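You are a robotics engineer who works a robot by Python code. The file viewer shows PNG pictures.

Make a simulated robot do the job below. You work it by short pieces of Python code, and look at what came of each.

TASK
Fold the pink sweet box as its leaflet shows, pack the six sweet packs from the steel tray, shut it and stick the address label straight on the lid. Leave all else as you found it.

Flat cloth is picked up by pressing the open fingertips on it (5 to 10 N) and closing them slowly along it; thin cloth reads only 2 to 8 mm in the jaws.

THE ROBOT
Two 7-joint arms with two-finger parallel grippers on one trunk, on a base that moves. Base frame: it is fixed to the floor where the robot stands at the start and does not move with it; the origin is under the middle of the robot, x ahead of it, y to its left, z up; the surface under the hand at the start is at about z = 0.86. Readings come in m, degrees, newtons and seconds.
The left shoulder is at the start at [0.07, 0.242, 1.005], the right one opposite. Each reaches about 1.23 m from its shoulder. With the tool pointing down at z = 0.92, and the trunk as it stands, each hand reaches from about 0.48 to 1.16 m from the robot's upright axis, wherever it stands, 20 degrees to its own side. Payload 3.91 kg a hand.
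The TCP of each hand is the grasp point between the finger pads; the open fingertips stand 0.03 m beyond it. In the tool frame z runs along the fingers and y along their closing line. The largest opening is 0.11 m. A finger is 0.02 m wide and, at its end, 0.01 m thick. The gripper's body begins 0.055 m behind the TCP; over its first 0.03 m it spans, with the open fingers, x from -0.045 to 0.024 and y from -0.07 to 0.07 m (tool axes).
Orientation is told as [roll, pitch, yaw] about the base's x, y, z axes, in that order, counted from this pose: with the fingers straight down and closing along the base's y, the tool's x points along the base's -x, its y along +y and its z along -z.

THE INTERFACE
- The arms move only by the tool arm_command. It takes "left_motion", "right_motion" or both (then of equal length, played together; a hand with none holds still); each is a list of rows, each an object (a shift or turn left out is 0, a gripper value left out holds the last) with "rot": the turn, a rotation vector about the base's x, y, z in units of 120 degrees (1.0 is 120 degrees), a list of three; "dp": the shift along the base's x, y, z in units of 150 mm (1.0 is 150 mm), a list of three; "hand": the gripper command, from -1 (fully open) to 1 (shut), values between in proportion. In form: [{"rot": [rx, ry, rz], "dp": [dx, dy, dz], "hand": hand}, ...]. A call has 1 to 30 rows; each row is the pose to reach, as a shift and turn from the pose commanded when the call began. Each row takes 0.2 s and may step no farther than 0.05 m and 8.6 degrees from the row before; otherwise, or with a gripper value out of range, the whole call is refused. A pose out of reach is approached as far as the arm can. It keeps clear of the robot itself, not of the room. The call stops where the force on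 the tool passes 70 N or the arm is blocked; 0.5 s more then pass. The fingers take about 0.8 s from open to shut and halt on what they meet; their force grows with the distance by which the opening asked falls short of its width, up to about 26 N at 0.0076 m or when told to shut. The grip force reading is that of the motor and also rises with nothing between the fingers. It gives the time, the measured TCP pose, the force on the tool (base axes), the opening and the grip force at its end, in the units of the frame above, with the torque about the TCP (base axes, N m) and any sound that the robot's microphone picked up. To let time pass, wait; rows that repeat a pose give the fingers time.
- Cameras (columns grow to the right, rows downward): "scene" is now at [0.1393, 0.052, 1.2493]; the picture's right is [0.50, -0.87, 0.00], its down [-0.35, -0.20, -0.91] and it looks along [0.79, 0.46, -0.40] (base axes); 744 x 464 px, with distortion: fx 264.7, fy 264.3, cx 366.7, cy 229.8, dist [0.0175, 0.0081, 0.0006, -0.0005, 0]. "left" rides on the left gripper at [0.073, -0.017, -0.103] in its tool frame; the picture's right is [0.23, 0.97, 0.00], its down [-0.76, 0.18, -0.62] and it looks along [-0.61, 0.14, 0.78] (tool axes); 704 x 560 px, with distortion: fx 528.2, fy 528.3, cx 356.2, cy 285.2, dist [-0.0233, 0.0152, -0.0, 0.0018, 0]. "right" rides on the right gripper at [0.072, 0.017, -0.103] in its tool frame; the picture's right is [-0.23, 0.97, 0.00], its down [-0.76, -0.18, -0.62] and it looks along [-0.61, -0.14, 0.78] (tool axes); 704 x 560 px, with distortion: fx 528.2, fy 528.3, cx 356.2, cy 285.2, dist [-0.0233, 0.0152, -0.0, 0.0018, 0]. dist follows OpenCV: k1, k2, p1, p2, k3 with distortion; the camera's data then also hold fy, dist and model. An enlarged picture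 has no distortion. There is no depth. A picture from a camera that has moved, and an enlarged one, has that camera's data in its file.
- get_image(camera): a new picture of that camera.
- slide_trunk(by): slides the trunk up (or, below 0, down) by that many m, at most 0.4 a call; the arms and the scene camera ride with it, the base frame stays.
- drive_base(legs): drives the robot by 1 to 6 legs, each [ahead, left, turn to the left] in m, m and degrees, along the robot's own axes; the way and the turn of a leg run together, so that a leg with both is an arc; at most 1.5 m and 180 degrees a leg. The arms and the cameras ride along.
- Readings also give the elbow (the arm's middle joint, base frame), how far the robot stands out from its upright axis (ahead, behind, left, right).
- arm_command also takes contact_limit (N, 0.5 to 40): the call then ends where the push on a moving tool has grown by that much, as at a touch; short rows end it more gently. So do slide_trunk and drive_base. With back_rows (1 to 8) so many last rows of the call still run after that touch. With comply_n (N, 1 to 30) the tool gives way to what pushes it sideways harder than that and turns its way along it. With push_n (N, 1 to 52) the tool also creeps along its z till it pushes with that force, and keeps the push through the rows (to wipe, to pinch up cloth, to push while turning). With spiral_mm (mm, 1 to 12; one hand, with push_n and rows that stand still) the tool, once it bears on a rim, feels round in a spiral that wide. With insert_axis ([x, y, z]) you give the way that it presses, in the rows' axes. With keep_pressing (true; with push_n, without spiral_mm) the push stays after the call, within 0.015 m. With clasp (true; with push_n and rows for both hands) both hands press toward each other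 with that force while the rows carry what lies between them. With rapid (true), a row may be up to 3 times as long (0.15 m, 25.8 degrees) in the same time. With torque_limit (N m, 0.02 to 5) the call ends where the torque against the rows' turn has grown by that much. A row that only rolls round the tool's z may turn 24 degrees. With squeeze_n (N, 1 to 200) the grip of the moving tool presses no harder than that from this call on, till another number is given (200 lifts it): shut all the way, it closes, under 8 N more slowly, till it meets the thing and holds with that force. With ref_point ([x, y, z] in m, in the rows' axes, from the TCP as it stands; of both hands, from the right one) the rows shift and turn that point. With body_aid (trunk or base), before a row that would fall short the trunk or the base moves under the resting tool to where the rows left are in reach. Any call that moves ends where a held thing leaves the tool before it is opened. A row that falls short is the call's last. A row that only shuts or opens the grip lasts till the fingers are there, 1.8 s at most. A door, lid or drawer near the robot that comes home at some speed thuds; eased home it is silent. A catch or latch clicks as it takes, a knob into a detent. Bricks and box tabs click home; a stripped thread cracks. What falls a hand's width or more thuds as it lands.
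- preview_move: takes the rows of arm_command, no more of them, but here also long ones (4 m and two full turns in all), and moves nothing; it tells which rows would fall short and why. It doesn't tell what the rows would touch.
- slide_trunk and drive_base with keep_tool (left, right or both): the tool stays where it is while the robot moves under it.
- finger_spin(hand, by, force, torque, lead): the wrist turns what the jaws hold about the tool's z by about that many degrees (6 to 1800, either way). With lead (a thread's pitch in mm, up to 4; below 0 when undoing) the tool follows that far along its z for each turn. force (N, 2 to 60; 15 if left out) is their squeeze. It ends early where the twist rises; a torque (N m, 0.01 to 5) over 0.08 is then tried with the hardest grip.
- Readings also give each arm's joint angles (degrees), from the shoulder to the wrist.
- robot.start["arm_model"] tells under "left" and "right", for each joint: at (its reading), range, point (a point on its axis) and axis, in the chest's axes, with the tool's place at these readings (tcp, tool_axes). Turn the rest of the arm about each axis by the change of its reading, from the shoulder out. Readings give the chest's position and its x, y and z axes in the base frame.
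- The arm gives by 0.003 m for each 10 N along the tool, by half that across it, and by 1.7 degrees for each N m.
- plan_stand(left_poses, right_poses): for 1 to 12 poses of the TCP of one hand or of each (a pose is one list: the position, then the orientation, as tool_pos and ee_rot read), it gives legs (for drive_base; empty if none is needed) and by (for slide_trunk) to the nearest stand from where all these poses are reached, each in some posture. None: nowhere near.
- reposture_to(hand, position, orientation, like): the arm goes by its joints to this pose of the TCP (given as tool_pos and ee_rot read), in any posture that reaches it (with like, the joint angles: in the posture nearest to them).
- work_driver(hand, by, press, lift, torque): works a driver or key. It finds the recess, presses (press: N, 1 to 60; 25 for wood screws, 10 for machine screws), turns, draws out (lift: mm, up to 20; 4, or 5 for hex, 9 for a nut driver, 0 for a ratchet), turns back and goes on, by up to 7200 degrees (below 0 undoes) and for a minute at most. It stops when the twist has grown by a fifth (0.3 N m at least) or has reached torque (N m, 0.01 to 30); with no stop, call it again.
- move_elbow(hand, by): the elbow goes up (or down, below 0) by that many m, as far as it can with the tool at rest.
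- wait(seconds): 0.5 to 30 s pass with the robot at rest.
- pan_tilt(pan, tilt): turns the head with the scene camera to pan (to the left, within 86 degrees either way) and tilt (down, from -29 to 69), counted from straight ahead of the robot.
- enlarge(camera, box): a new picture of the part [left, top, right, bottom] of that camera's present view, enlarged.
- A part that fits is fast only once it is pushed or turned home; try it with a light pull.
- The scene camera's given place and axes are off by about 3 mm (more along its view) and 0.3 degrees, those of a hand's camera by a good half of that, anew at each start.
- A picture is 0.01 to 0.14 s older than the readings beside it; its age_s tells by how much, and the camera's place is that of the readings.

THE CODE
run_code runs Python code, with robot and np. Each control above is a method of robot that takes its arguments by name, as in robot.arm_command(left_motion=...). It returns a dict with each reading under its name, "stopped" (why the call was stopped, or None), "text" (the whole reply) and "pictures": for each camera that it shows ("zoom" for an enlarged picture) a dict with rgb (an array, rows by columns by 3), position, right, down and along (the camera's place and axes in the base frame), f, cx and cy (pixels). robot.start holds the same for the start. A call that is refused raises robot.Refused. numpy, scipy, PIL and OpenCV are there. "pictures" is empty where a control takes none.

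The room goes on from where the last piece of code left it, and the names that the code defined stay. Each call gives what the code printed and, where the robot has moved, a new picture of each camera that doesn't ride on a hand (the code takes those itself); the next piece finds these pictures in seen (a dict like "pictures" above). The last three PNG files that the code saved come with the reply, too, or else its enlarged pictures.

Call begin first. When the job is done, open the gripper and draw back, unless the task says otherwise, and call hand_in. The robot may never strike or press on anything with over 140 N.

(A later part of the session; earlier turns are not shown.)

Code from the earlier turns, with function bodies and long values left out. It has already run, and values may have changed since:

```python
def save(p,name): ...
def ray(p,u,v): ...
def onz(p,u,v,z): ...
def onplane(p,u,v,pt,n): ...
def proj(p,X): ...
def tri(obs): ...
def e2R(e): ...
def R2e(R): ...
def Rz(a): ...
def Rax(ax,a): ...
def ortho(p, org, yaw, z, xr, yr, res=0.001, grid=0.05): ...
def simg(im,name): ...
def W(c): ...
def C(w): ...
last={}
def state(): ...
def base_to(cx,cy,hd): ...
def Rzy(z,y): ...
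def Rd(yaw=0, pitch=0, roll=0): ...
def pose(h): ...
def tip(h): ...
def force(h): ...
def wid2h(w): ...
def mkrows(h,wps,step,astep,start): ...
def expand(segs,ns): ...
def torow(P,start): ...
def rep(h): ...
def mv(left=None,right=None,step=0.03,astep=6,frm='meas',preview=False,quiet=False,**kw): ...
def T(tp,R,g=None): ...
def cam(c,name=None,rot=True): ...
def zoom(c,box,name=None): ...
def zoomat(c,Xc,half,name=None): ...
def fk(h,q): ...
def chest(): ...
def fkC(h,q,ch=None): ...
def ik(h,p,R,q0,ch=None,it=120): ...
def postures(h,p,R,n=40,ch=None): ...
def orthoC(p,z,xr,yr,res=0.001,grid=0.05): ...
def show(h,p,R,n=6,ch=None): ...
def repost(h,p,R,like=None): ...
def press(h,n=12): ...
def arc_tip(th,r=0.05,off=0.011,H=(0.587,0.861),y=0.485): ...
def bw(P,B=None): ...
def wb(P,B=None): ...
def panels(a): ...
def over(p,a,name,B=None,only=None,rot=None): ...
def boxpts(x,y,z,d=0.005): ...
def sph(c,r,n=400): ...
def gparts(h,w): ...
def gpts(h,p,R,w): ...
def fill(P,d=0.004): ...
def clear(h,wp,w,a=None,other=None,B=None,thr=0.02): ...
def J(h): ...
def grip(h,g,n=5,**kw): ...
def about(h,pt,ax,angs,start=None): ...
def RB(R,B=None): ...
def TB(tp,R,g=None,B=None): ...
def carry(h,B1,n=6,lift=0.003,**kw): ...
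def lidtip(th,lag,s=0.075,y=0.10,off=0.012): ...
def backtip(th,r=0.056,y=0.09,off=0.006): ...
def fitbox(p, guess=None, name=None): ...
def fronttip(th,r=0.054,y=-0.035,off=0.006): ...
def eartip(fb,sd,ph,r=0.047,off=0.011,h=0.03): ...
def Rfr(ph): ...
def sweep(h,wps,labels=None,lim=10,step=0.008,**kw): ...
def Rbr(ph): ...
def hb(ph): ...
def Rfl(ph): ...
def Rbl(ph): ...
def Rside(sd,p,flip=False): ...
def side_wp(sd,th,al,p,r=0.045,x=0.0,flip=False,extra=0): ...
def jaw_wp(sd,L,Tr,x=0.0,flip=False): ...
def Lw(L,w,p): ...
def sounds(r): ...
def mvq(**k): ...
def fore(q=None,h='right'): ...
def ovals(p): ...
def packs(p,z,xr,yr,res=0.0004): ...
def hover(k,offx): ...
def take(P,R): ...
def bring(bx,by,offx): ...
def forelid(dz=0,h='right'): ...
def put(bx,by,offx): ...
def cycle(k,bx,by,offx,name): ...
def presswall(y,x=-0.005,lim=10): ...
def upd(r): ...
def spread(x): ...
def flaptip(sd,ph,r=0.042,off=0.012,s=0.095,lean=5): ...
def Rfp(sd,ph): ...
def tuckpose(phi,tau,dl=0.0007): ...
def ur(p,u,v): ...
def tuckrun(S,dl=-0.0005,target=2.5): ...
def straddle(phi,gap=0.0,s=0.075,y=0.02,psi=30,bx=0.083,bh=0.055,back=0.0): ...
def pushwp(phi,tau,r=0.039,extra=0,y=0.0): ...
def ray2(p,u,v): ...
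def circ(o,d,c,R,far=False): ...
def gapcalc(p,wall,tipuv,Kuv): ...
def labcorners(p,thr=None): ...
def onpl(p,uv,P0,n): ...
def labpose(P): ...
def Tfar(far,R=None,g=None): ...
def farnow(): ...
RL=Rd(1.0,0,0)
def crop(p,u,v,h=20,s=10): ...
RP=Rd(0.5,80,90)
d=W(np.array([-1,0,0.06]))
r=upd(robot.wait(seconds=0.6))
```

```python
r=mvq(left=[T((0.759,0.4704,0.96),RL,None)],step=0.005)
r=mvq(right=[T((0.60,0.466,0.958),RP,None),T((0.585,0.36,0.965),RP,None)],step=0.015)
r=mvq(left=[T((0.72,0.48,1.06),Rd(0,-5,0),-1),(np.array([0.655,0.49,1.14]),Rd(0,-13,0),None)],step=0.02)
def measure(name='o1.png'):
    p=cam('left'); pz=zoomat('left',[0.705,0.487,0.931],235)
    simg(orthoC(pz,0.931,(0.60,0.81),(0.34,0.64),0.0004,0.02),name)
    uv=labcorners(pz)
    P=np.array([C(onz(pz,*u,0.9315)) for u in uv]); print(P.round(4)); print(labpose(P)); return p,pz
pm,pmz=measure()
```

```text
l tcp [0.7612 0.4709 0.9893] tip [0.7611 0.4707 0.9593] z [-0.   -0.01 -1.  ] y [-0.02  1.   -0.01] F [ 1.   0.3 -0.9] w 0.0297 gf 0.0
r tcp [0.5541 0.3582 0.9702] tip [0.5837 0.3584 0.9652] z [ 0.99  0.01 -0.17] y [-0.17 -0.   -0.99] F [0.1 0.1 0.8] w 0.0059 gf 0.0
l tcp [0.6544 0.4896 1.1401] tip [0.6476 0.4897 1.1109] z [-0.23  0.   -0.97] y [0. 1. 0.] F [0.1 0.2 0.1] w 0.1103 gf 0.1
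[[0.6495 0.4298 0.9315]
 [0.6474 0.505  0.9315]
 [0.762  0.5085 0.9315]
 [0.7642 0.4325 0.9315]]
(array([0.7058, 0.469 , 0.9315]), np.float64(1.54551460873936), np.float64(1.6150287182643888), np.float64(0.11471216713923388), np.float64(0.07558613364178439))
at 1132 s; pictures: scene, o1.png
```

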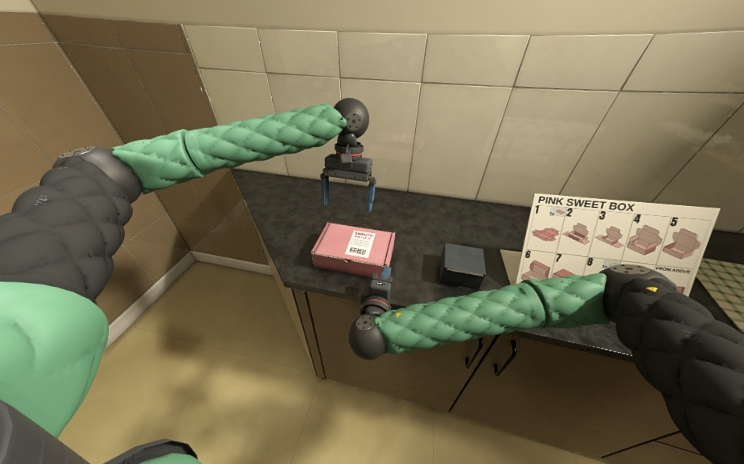

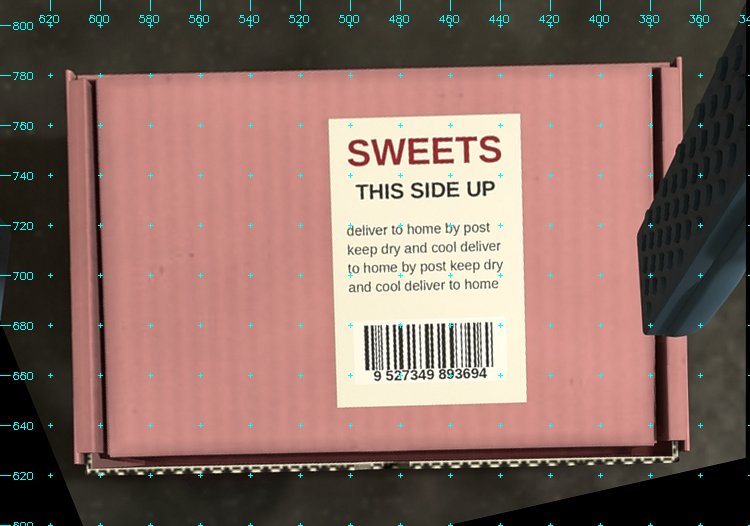

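```python
LC=np.array([0.7058,0.469]); LY=1.5
RL=Rd(LY,0,0)
def lp(a,b=0,z=0.94): return np.array([*(LC+Rz(LY)[:2,:2]@np.array([a,b])),z])
def dab(a,w,N=7,zmin=0.924):
    mvq(left=[T(lp(a,0,0.942),RL,wid2h(w))]*1,step=0.012,quiet=True)
    mvq(left=[T(lp(a,0,0.937),RL,wid2h(w))],step=0.002,quiet=True)
    z0=tip('left')[2]; n=int(min(28,(z0-zmin)/0.0006))
    r=upd(robot.arm_command(left_motion=[{'dp':[0,0,-(z0-zmin)*(i+1)/n/0.15]} for i in range(n)],contact_limit=N))
    st=bool(r['stopped'])
    r=upd(robot.wait(seconds=1.0))
    print(a,w,st,tip('left').round(4),last['left_mean force'],last['left_width'])
    return last['left_mean force'][2]
def up(dz=0.012):
    upd(robot.arm_command(left_motion=[{'dp':[0,0,dz*(i+1)/4/0.15]} for i in range(4)]))
r=mvq(left=[T((0.72,0.475,1.04),RL,wid2h(0.05)),T(lp(0.045,0,0.96),RL,wid2h(0.05))],step=0.02)
dab(0.045,0.05); up()
dab(0.022,0.05)
pl3=cam('left','l3.png'); zoom('scene',[305,205,405,285],'z3.png')
up()
```

```text
l tcp [0.7517 0.4704 0.9897] tip [0.7519 0.4704 0.9597] z [ 0.01  0.   -1.  ] y [-0.02  1.    0.  ] F [-0.2  0.5 -0.5] w 0.0504 gf 0.1
0.045 0.05 True [0.7512 0.4695 0.9324] [0.47, 0.68, 1.96] 0.0502
0.022 0.05 True [0.7287 0.4688 0.931 ] [0.54, 0.38, 1.47] 0.0502
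at 1150 s; pictures: scene, l3.png, z3.png
```

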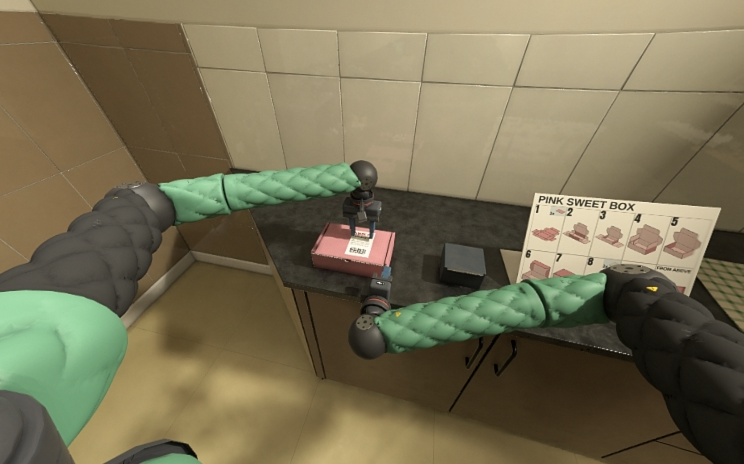

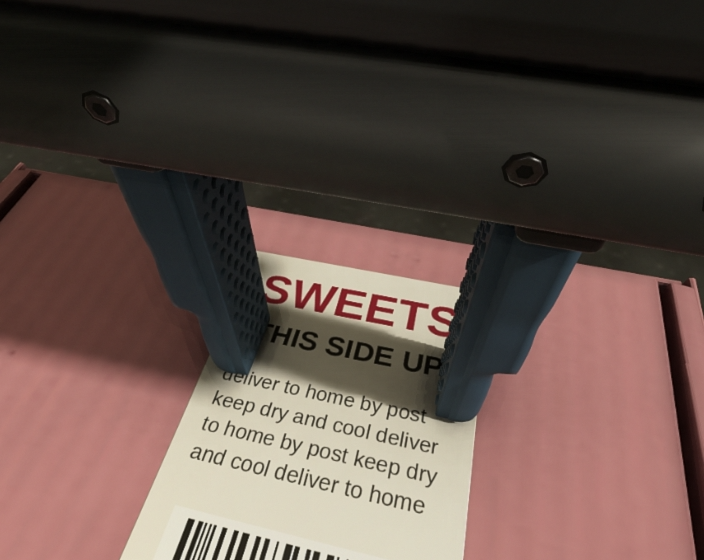

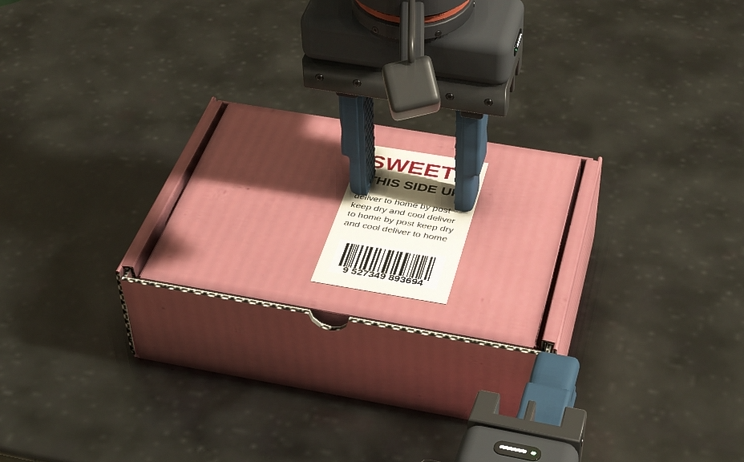

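```python
def dab2(a,w,N=8):
    mvq(left=[T(lp(a,0,0.941),RL,wid2h(w))],step=0.012,quiet=True)
    upd(robot.arm_command(left_motion=[{'hand':wid2h(w)}]*2))
    mvq(left=[T(lp(a,0,0.9365),RL,None)],step=0.002,quiet=True)
    z0=tip('left')[2]; zmin=0.924; n=14
    r=upd(robot.arm_command(left_motion=[{'dp':[0,0,-(z0-zmin)*(i+1)/n/0.15]} for i in range(n)],contact_limit=4))
    if not r['stopped']:
        print('no firm touch',a,tip('left').round(4),force('left').round(1)); up(); return False
    r=upd(robot.arm_command(left_motion=[{'dp':[0,0,0]}]*9,push_n=N))
    print(a,w,r['stopped'],tip('left').round(4),last['left_mean force'],force('left').round(1),last['left_width'])
    z=tip('left')[2]; up(0.943-z); return z>0.922
for a in (0.045,0.022,0.0,-0.022,-0.045):
    if not dab2(a,0.05): break
pl3=cam('left','l3.png'); zoom('scene',[305,205,405,285],'z3.png')
```

```text
0.045 0.05 None [0.75   0.4702 0.9313] [-2.23, 0.33, 7.47] [-3.1  0.7  8.1] 0.0502
0.022 0.05 None [0.7278 0.4696 0.9306] [-3.45, 0.68, 7.9] [-3.8  1.8  8. ] 0.0499
0.0 0.05 None [0.7038 0.4684 0.9297] [-0.95, -1.7, 7.76] [-1.8 -1.5  7.9] 0.0503
-0.022 0.05 None [0.6826 0.4695 0.9292] [-0.11, 1.58, 7.36] [0.  1.9 8.7] 0.0503
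-0.045 0.05 None [0.6606 0.4674 0.9294] [-0.78, -0.83, 7.06] [-1.2  1.6  7.5] 0.0504
at 1190 s; pictures: scene, l3.png, z3.png
```

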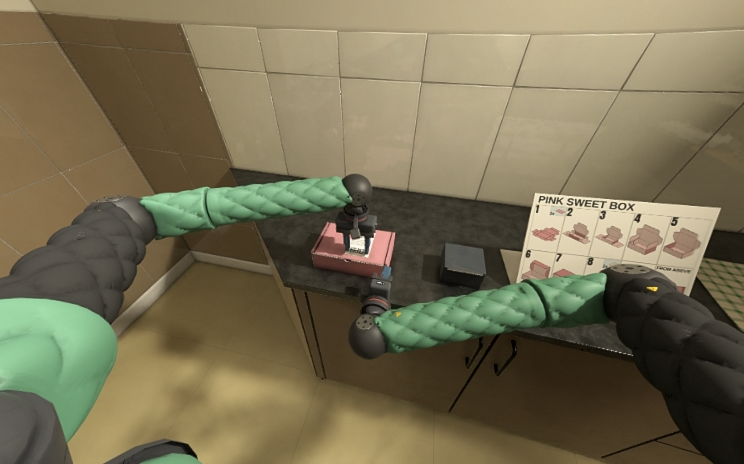

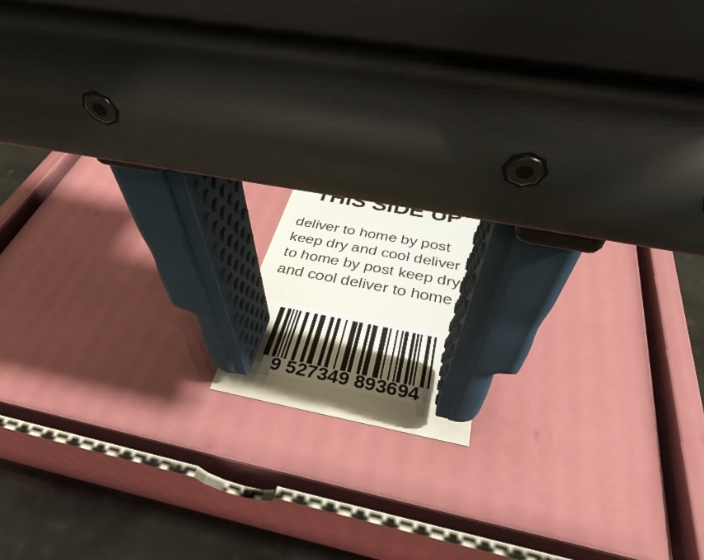

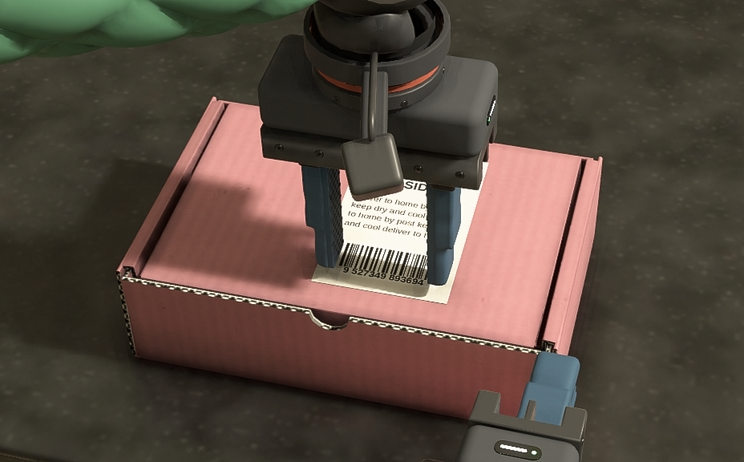

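```python
for a in (-0.045,-0.022,0.0,0.022,0.045):
    if not dab2(a,0.012,9): break
r=mvq(left=[T((0.72,0.48,1.06),Rd(0,-5,0),-1),(np.array([0.655,0.49,1.14]),Rd(0,-13,0),None)],step=0.02)
pm,pmz=measure()
```

```text
-0.045 0.012 None [0.6615 0.467  0.9295] [-0.09, 2.09, 7.72] [0.  1.4 8.2] 0.0122
-0.022 0.012 None [0.6837 0.4687 0.9294] [-1.29, -1.34, 8.57] [-1.8 -1.   9.3] 0.0125
0.0 0.012 None [0.7069 0.4681 0.9298] [-0.51, 1.92, 8.69] [-0.9  2.3  8.6] 0.0125
0.022 0.012 None [0.728  0.4702 0.9304] [-2.65, 0.55, 7.85] [-3.2  1.8  9.3] 0.0125
0.045 0.012 None [0.7512 0.4703 0.9308] [-2.59, 0.09, 8.63] [-3.3  0.5 10. ] 0.012
l tcp [0.6547 0.4923 1.1415] tip [0.6481 0.4923 1.1122] z [-0.22  0.   -0.98] y [-0.  1.  0.] F [ 0.6  0.4 -0.3] w 0.1101 gf 0.0
[[0.6486 0.4301 0.9315]
 [0.6466 0.5051 0.9315]
 [0.7609 0.5083 0.9315]
 [0.763  0.4325 0.9315]]
(array([0.7048, 0.469 , 0.9315]), np.float64(1.426855193296419), np.float64(1.5337069437283954), np.float64(0.11439151235357232), np.float64(0.0754208463226316))
at 1231 s; pictures: scene, o1.png
```

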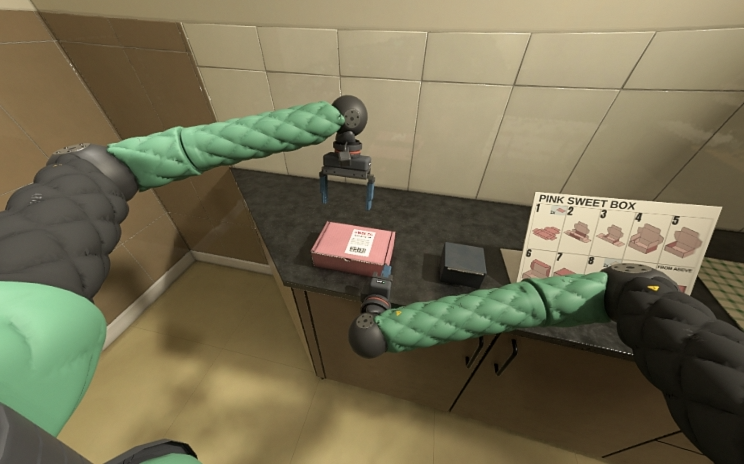

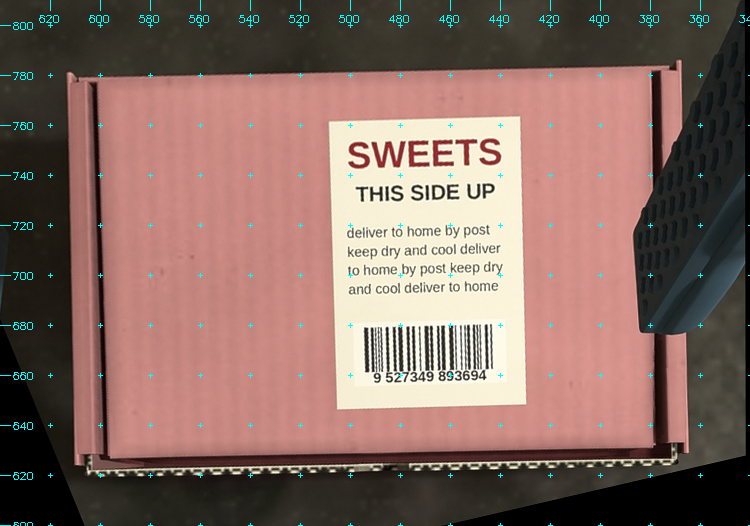

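```python
r=mvq(left=[T((0.70,0.475,1.04),RL,wid2h(0.03)),T(lp(0,0,0.95),RL,wid2h(0.03))],step=0.02,quiet=True)
mvq(left=[T(lp(0,0,0.9365),RL,None)],step=0.003,quiet=True)
r=upd(robot.arm_command(left_motion=[{'dp':[0,0,-0.0008*(i+1)/0.15]} for i in range(14)],contact_limit=3)); print(r['stopped'])
r=upd(robot.arm_command(left_motion=[{'dp':[0,0,0]}]*6,push_n=4)); rep('left')
d=W(np.array([0,1.,0]))
for k in range(3):
    r=upd(robot.arm_command(left_motion=[{'dp':list(d*0.0005*min(i+1,4)/0.15)} for i in range(6)],push_n=4)); print(tip('left').round(4),C(np.array(last['left_mean force'])).round(2))
up(0.015)
r=mvq(left=[T((0.70,0.48,1.06),Rd(0,-5,0),-1),(np.array([0.655,0.49,1.14]),Rd(0,-13,0),None)],step=0.02)
pm2,pmz2=measure()
```

```text
stopped in row 11 (left hand): the force on the tool changed by as much as was asked; the commanded pose now lies on the row's line, as far along as the tool got
l tcp [0.7071 0.4684 0.9604] tip [0.707  0.4683 0.9304] z [-0. -0. -1.] y [-0.03  1.   -0.  ] F [-1.9  1.7  4.8] w 0.0301 gf 0.5
[0.7074 0.4682 0.9308] [-0.18 -2.22  4.01]
[0.7066 0.4706 0.931 ] [-0.19 -1.9   3.32]
[0.7068 0.4732 0.9309] [-0.34 -2.53  3.95]
l tcp [0.6543 0.4895 1.1407] tip [0.6476 0.4896 1.1114] z [-0.22  0.   -0.98] y [0. 1. 0.] F [-0.2  0.5 -0.2] w 0.1099 gf 0.0
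[[0.6484 0.4309 0.9315]
 [0.6464 0.506  0.9315]
 [0.761  0.5094 0.9315]
 [0.7631 0.4334 0.9315]]
(array([0.7047, 0.4699, 0.9315]), np.float64(1.4553556859846861), np.float64(1.5409491921006857), np.float64(0.1147229342229389), np.float64(0.07558842710135491))
at 1247 s; pictures: scene, o1.png
```

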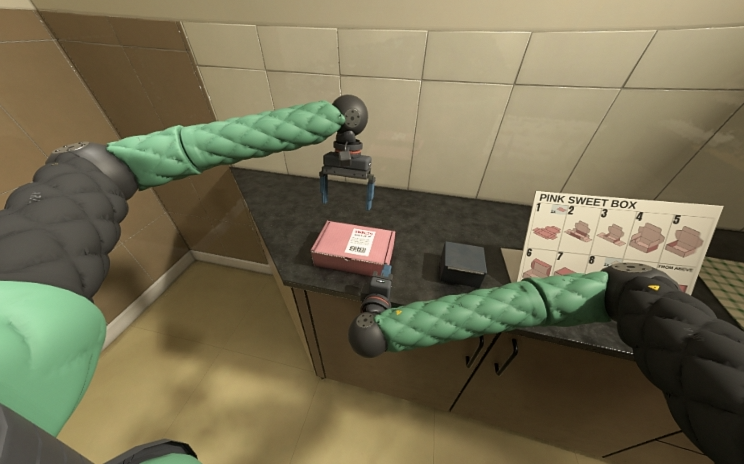

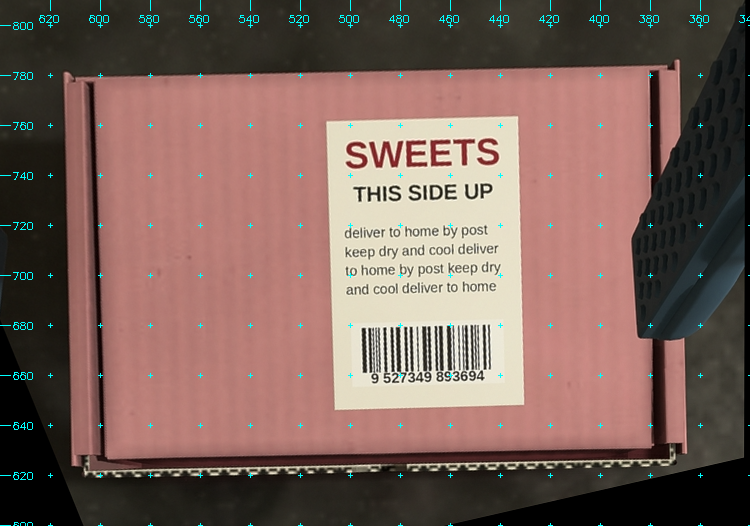

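```python
pa=zoomat('right',[0.69,0.49,0.915],220,'r3.png')
w=[T((0.55,0.33,1.02),RP,None),T((0.55,0.22,1.10),Rd(0,70,80),-1)]
mv(right=w,preview=True)
r=mvq(right=w,step=0.025)
r=mvq(left=[(np.array([0.60,0.68,1.18]),Rd(0,-5,0),-1)],step=0.025)
r=upd(robot.wait(seconds=5)); rep('left'); rep('right'); print(fore())
zoom('scene',[300,195,410,285],'z3.png')
zoom('scene',[420,170,744,372],'z4.png')
```

```text
every row is in reach
r tcp [0.5229 0.2198 1.1109] tip [0.5511 0.2198 1.1007] z [ 0.94  0.   -0.34] y [-0.34  0.17 -0.93] F [-0.6 -0.7  0.3] w 0.11 gf 0.2
l tcp [0.599  0.6776 1.1796] tip [0.5963 0.6776 1.1497] z [-0.09  0.   -1.  ] y [0. 1. 0.] F [-0.8  0.8  0.4] w 0.1099 gf 0.1
l tcp [0.5994 0.6772 1.1795] tip [0.5966 0.6772 1.1496] z [-0.09  0.   -1.  ] y [0. 1. 0.] F [0.  0.2 1. ] w 0.1099 gf 0.2
r tcp [0.5232 0.2196 1.1099] tip [0.5514 0.2196 1.0997] z [ 0.94  0.   -0.34] y [-0.34  0.17 -0.93] F [0.5 0.2 0.5] w 0.11 gf 0.2
0.38076122566277065
at 1257 s; pictures: scene, r3.png, z3.png, z4.png
```

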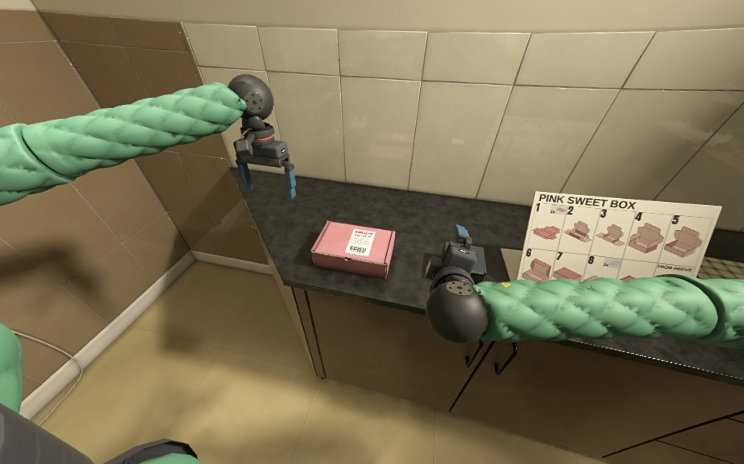

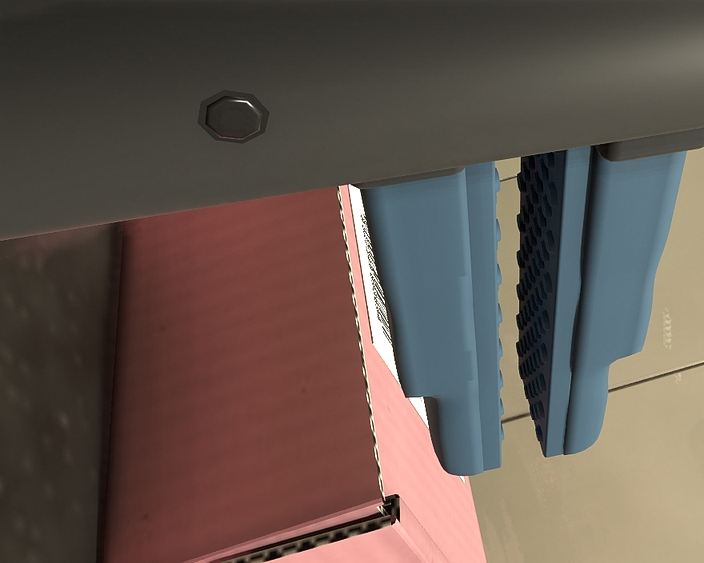

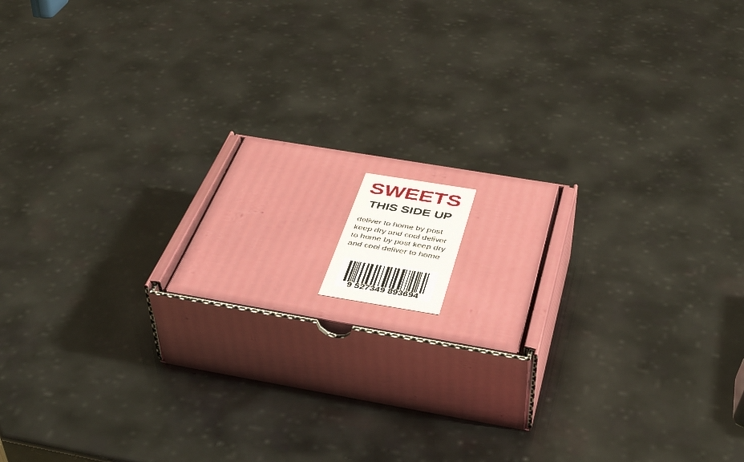

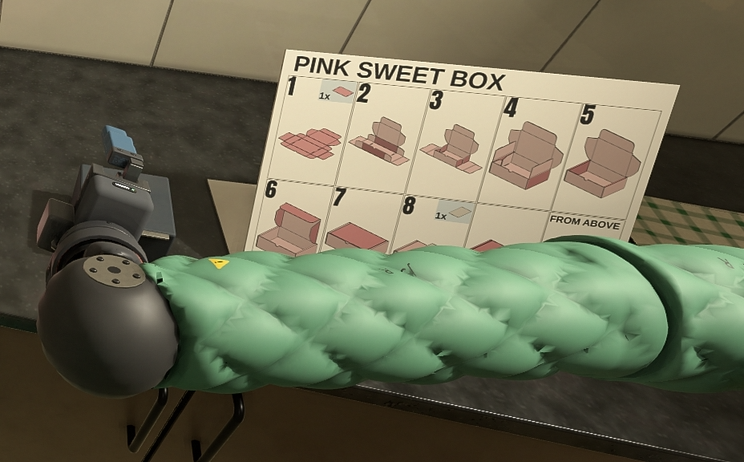

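Request:
hand_in()

```text
Handed in.
```

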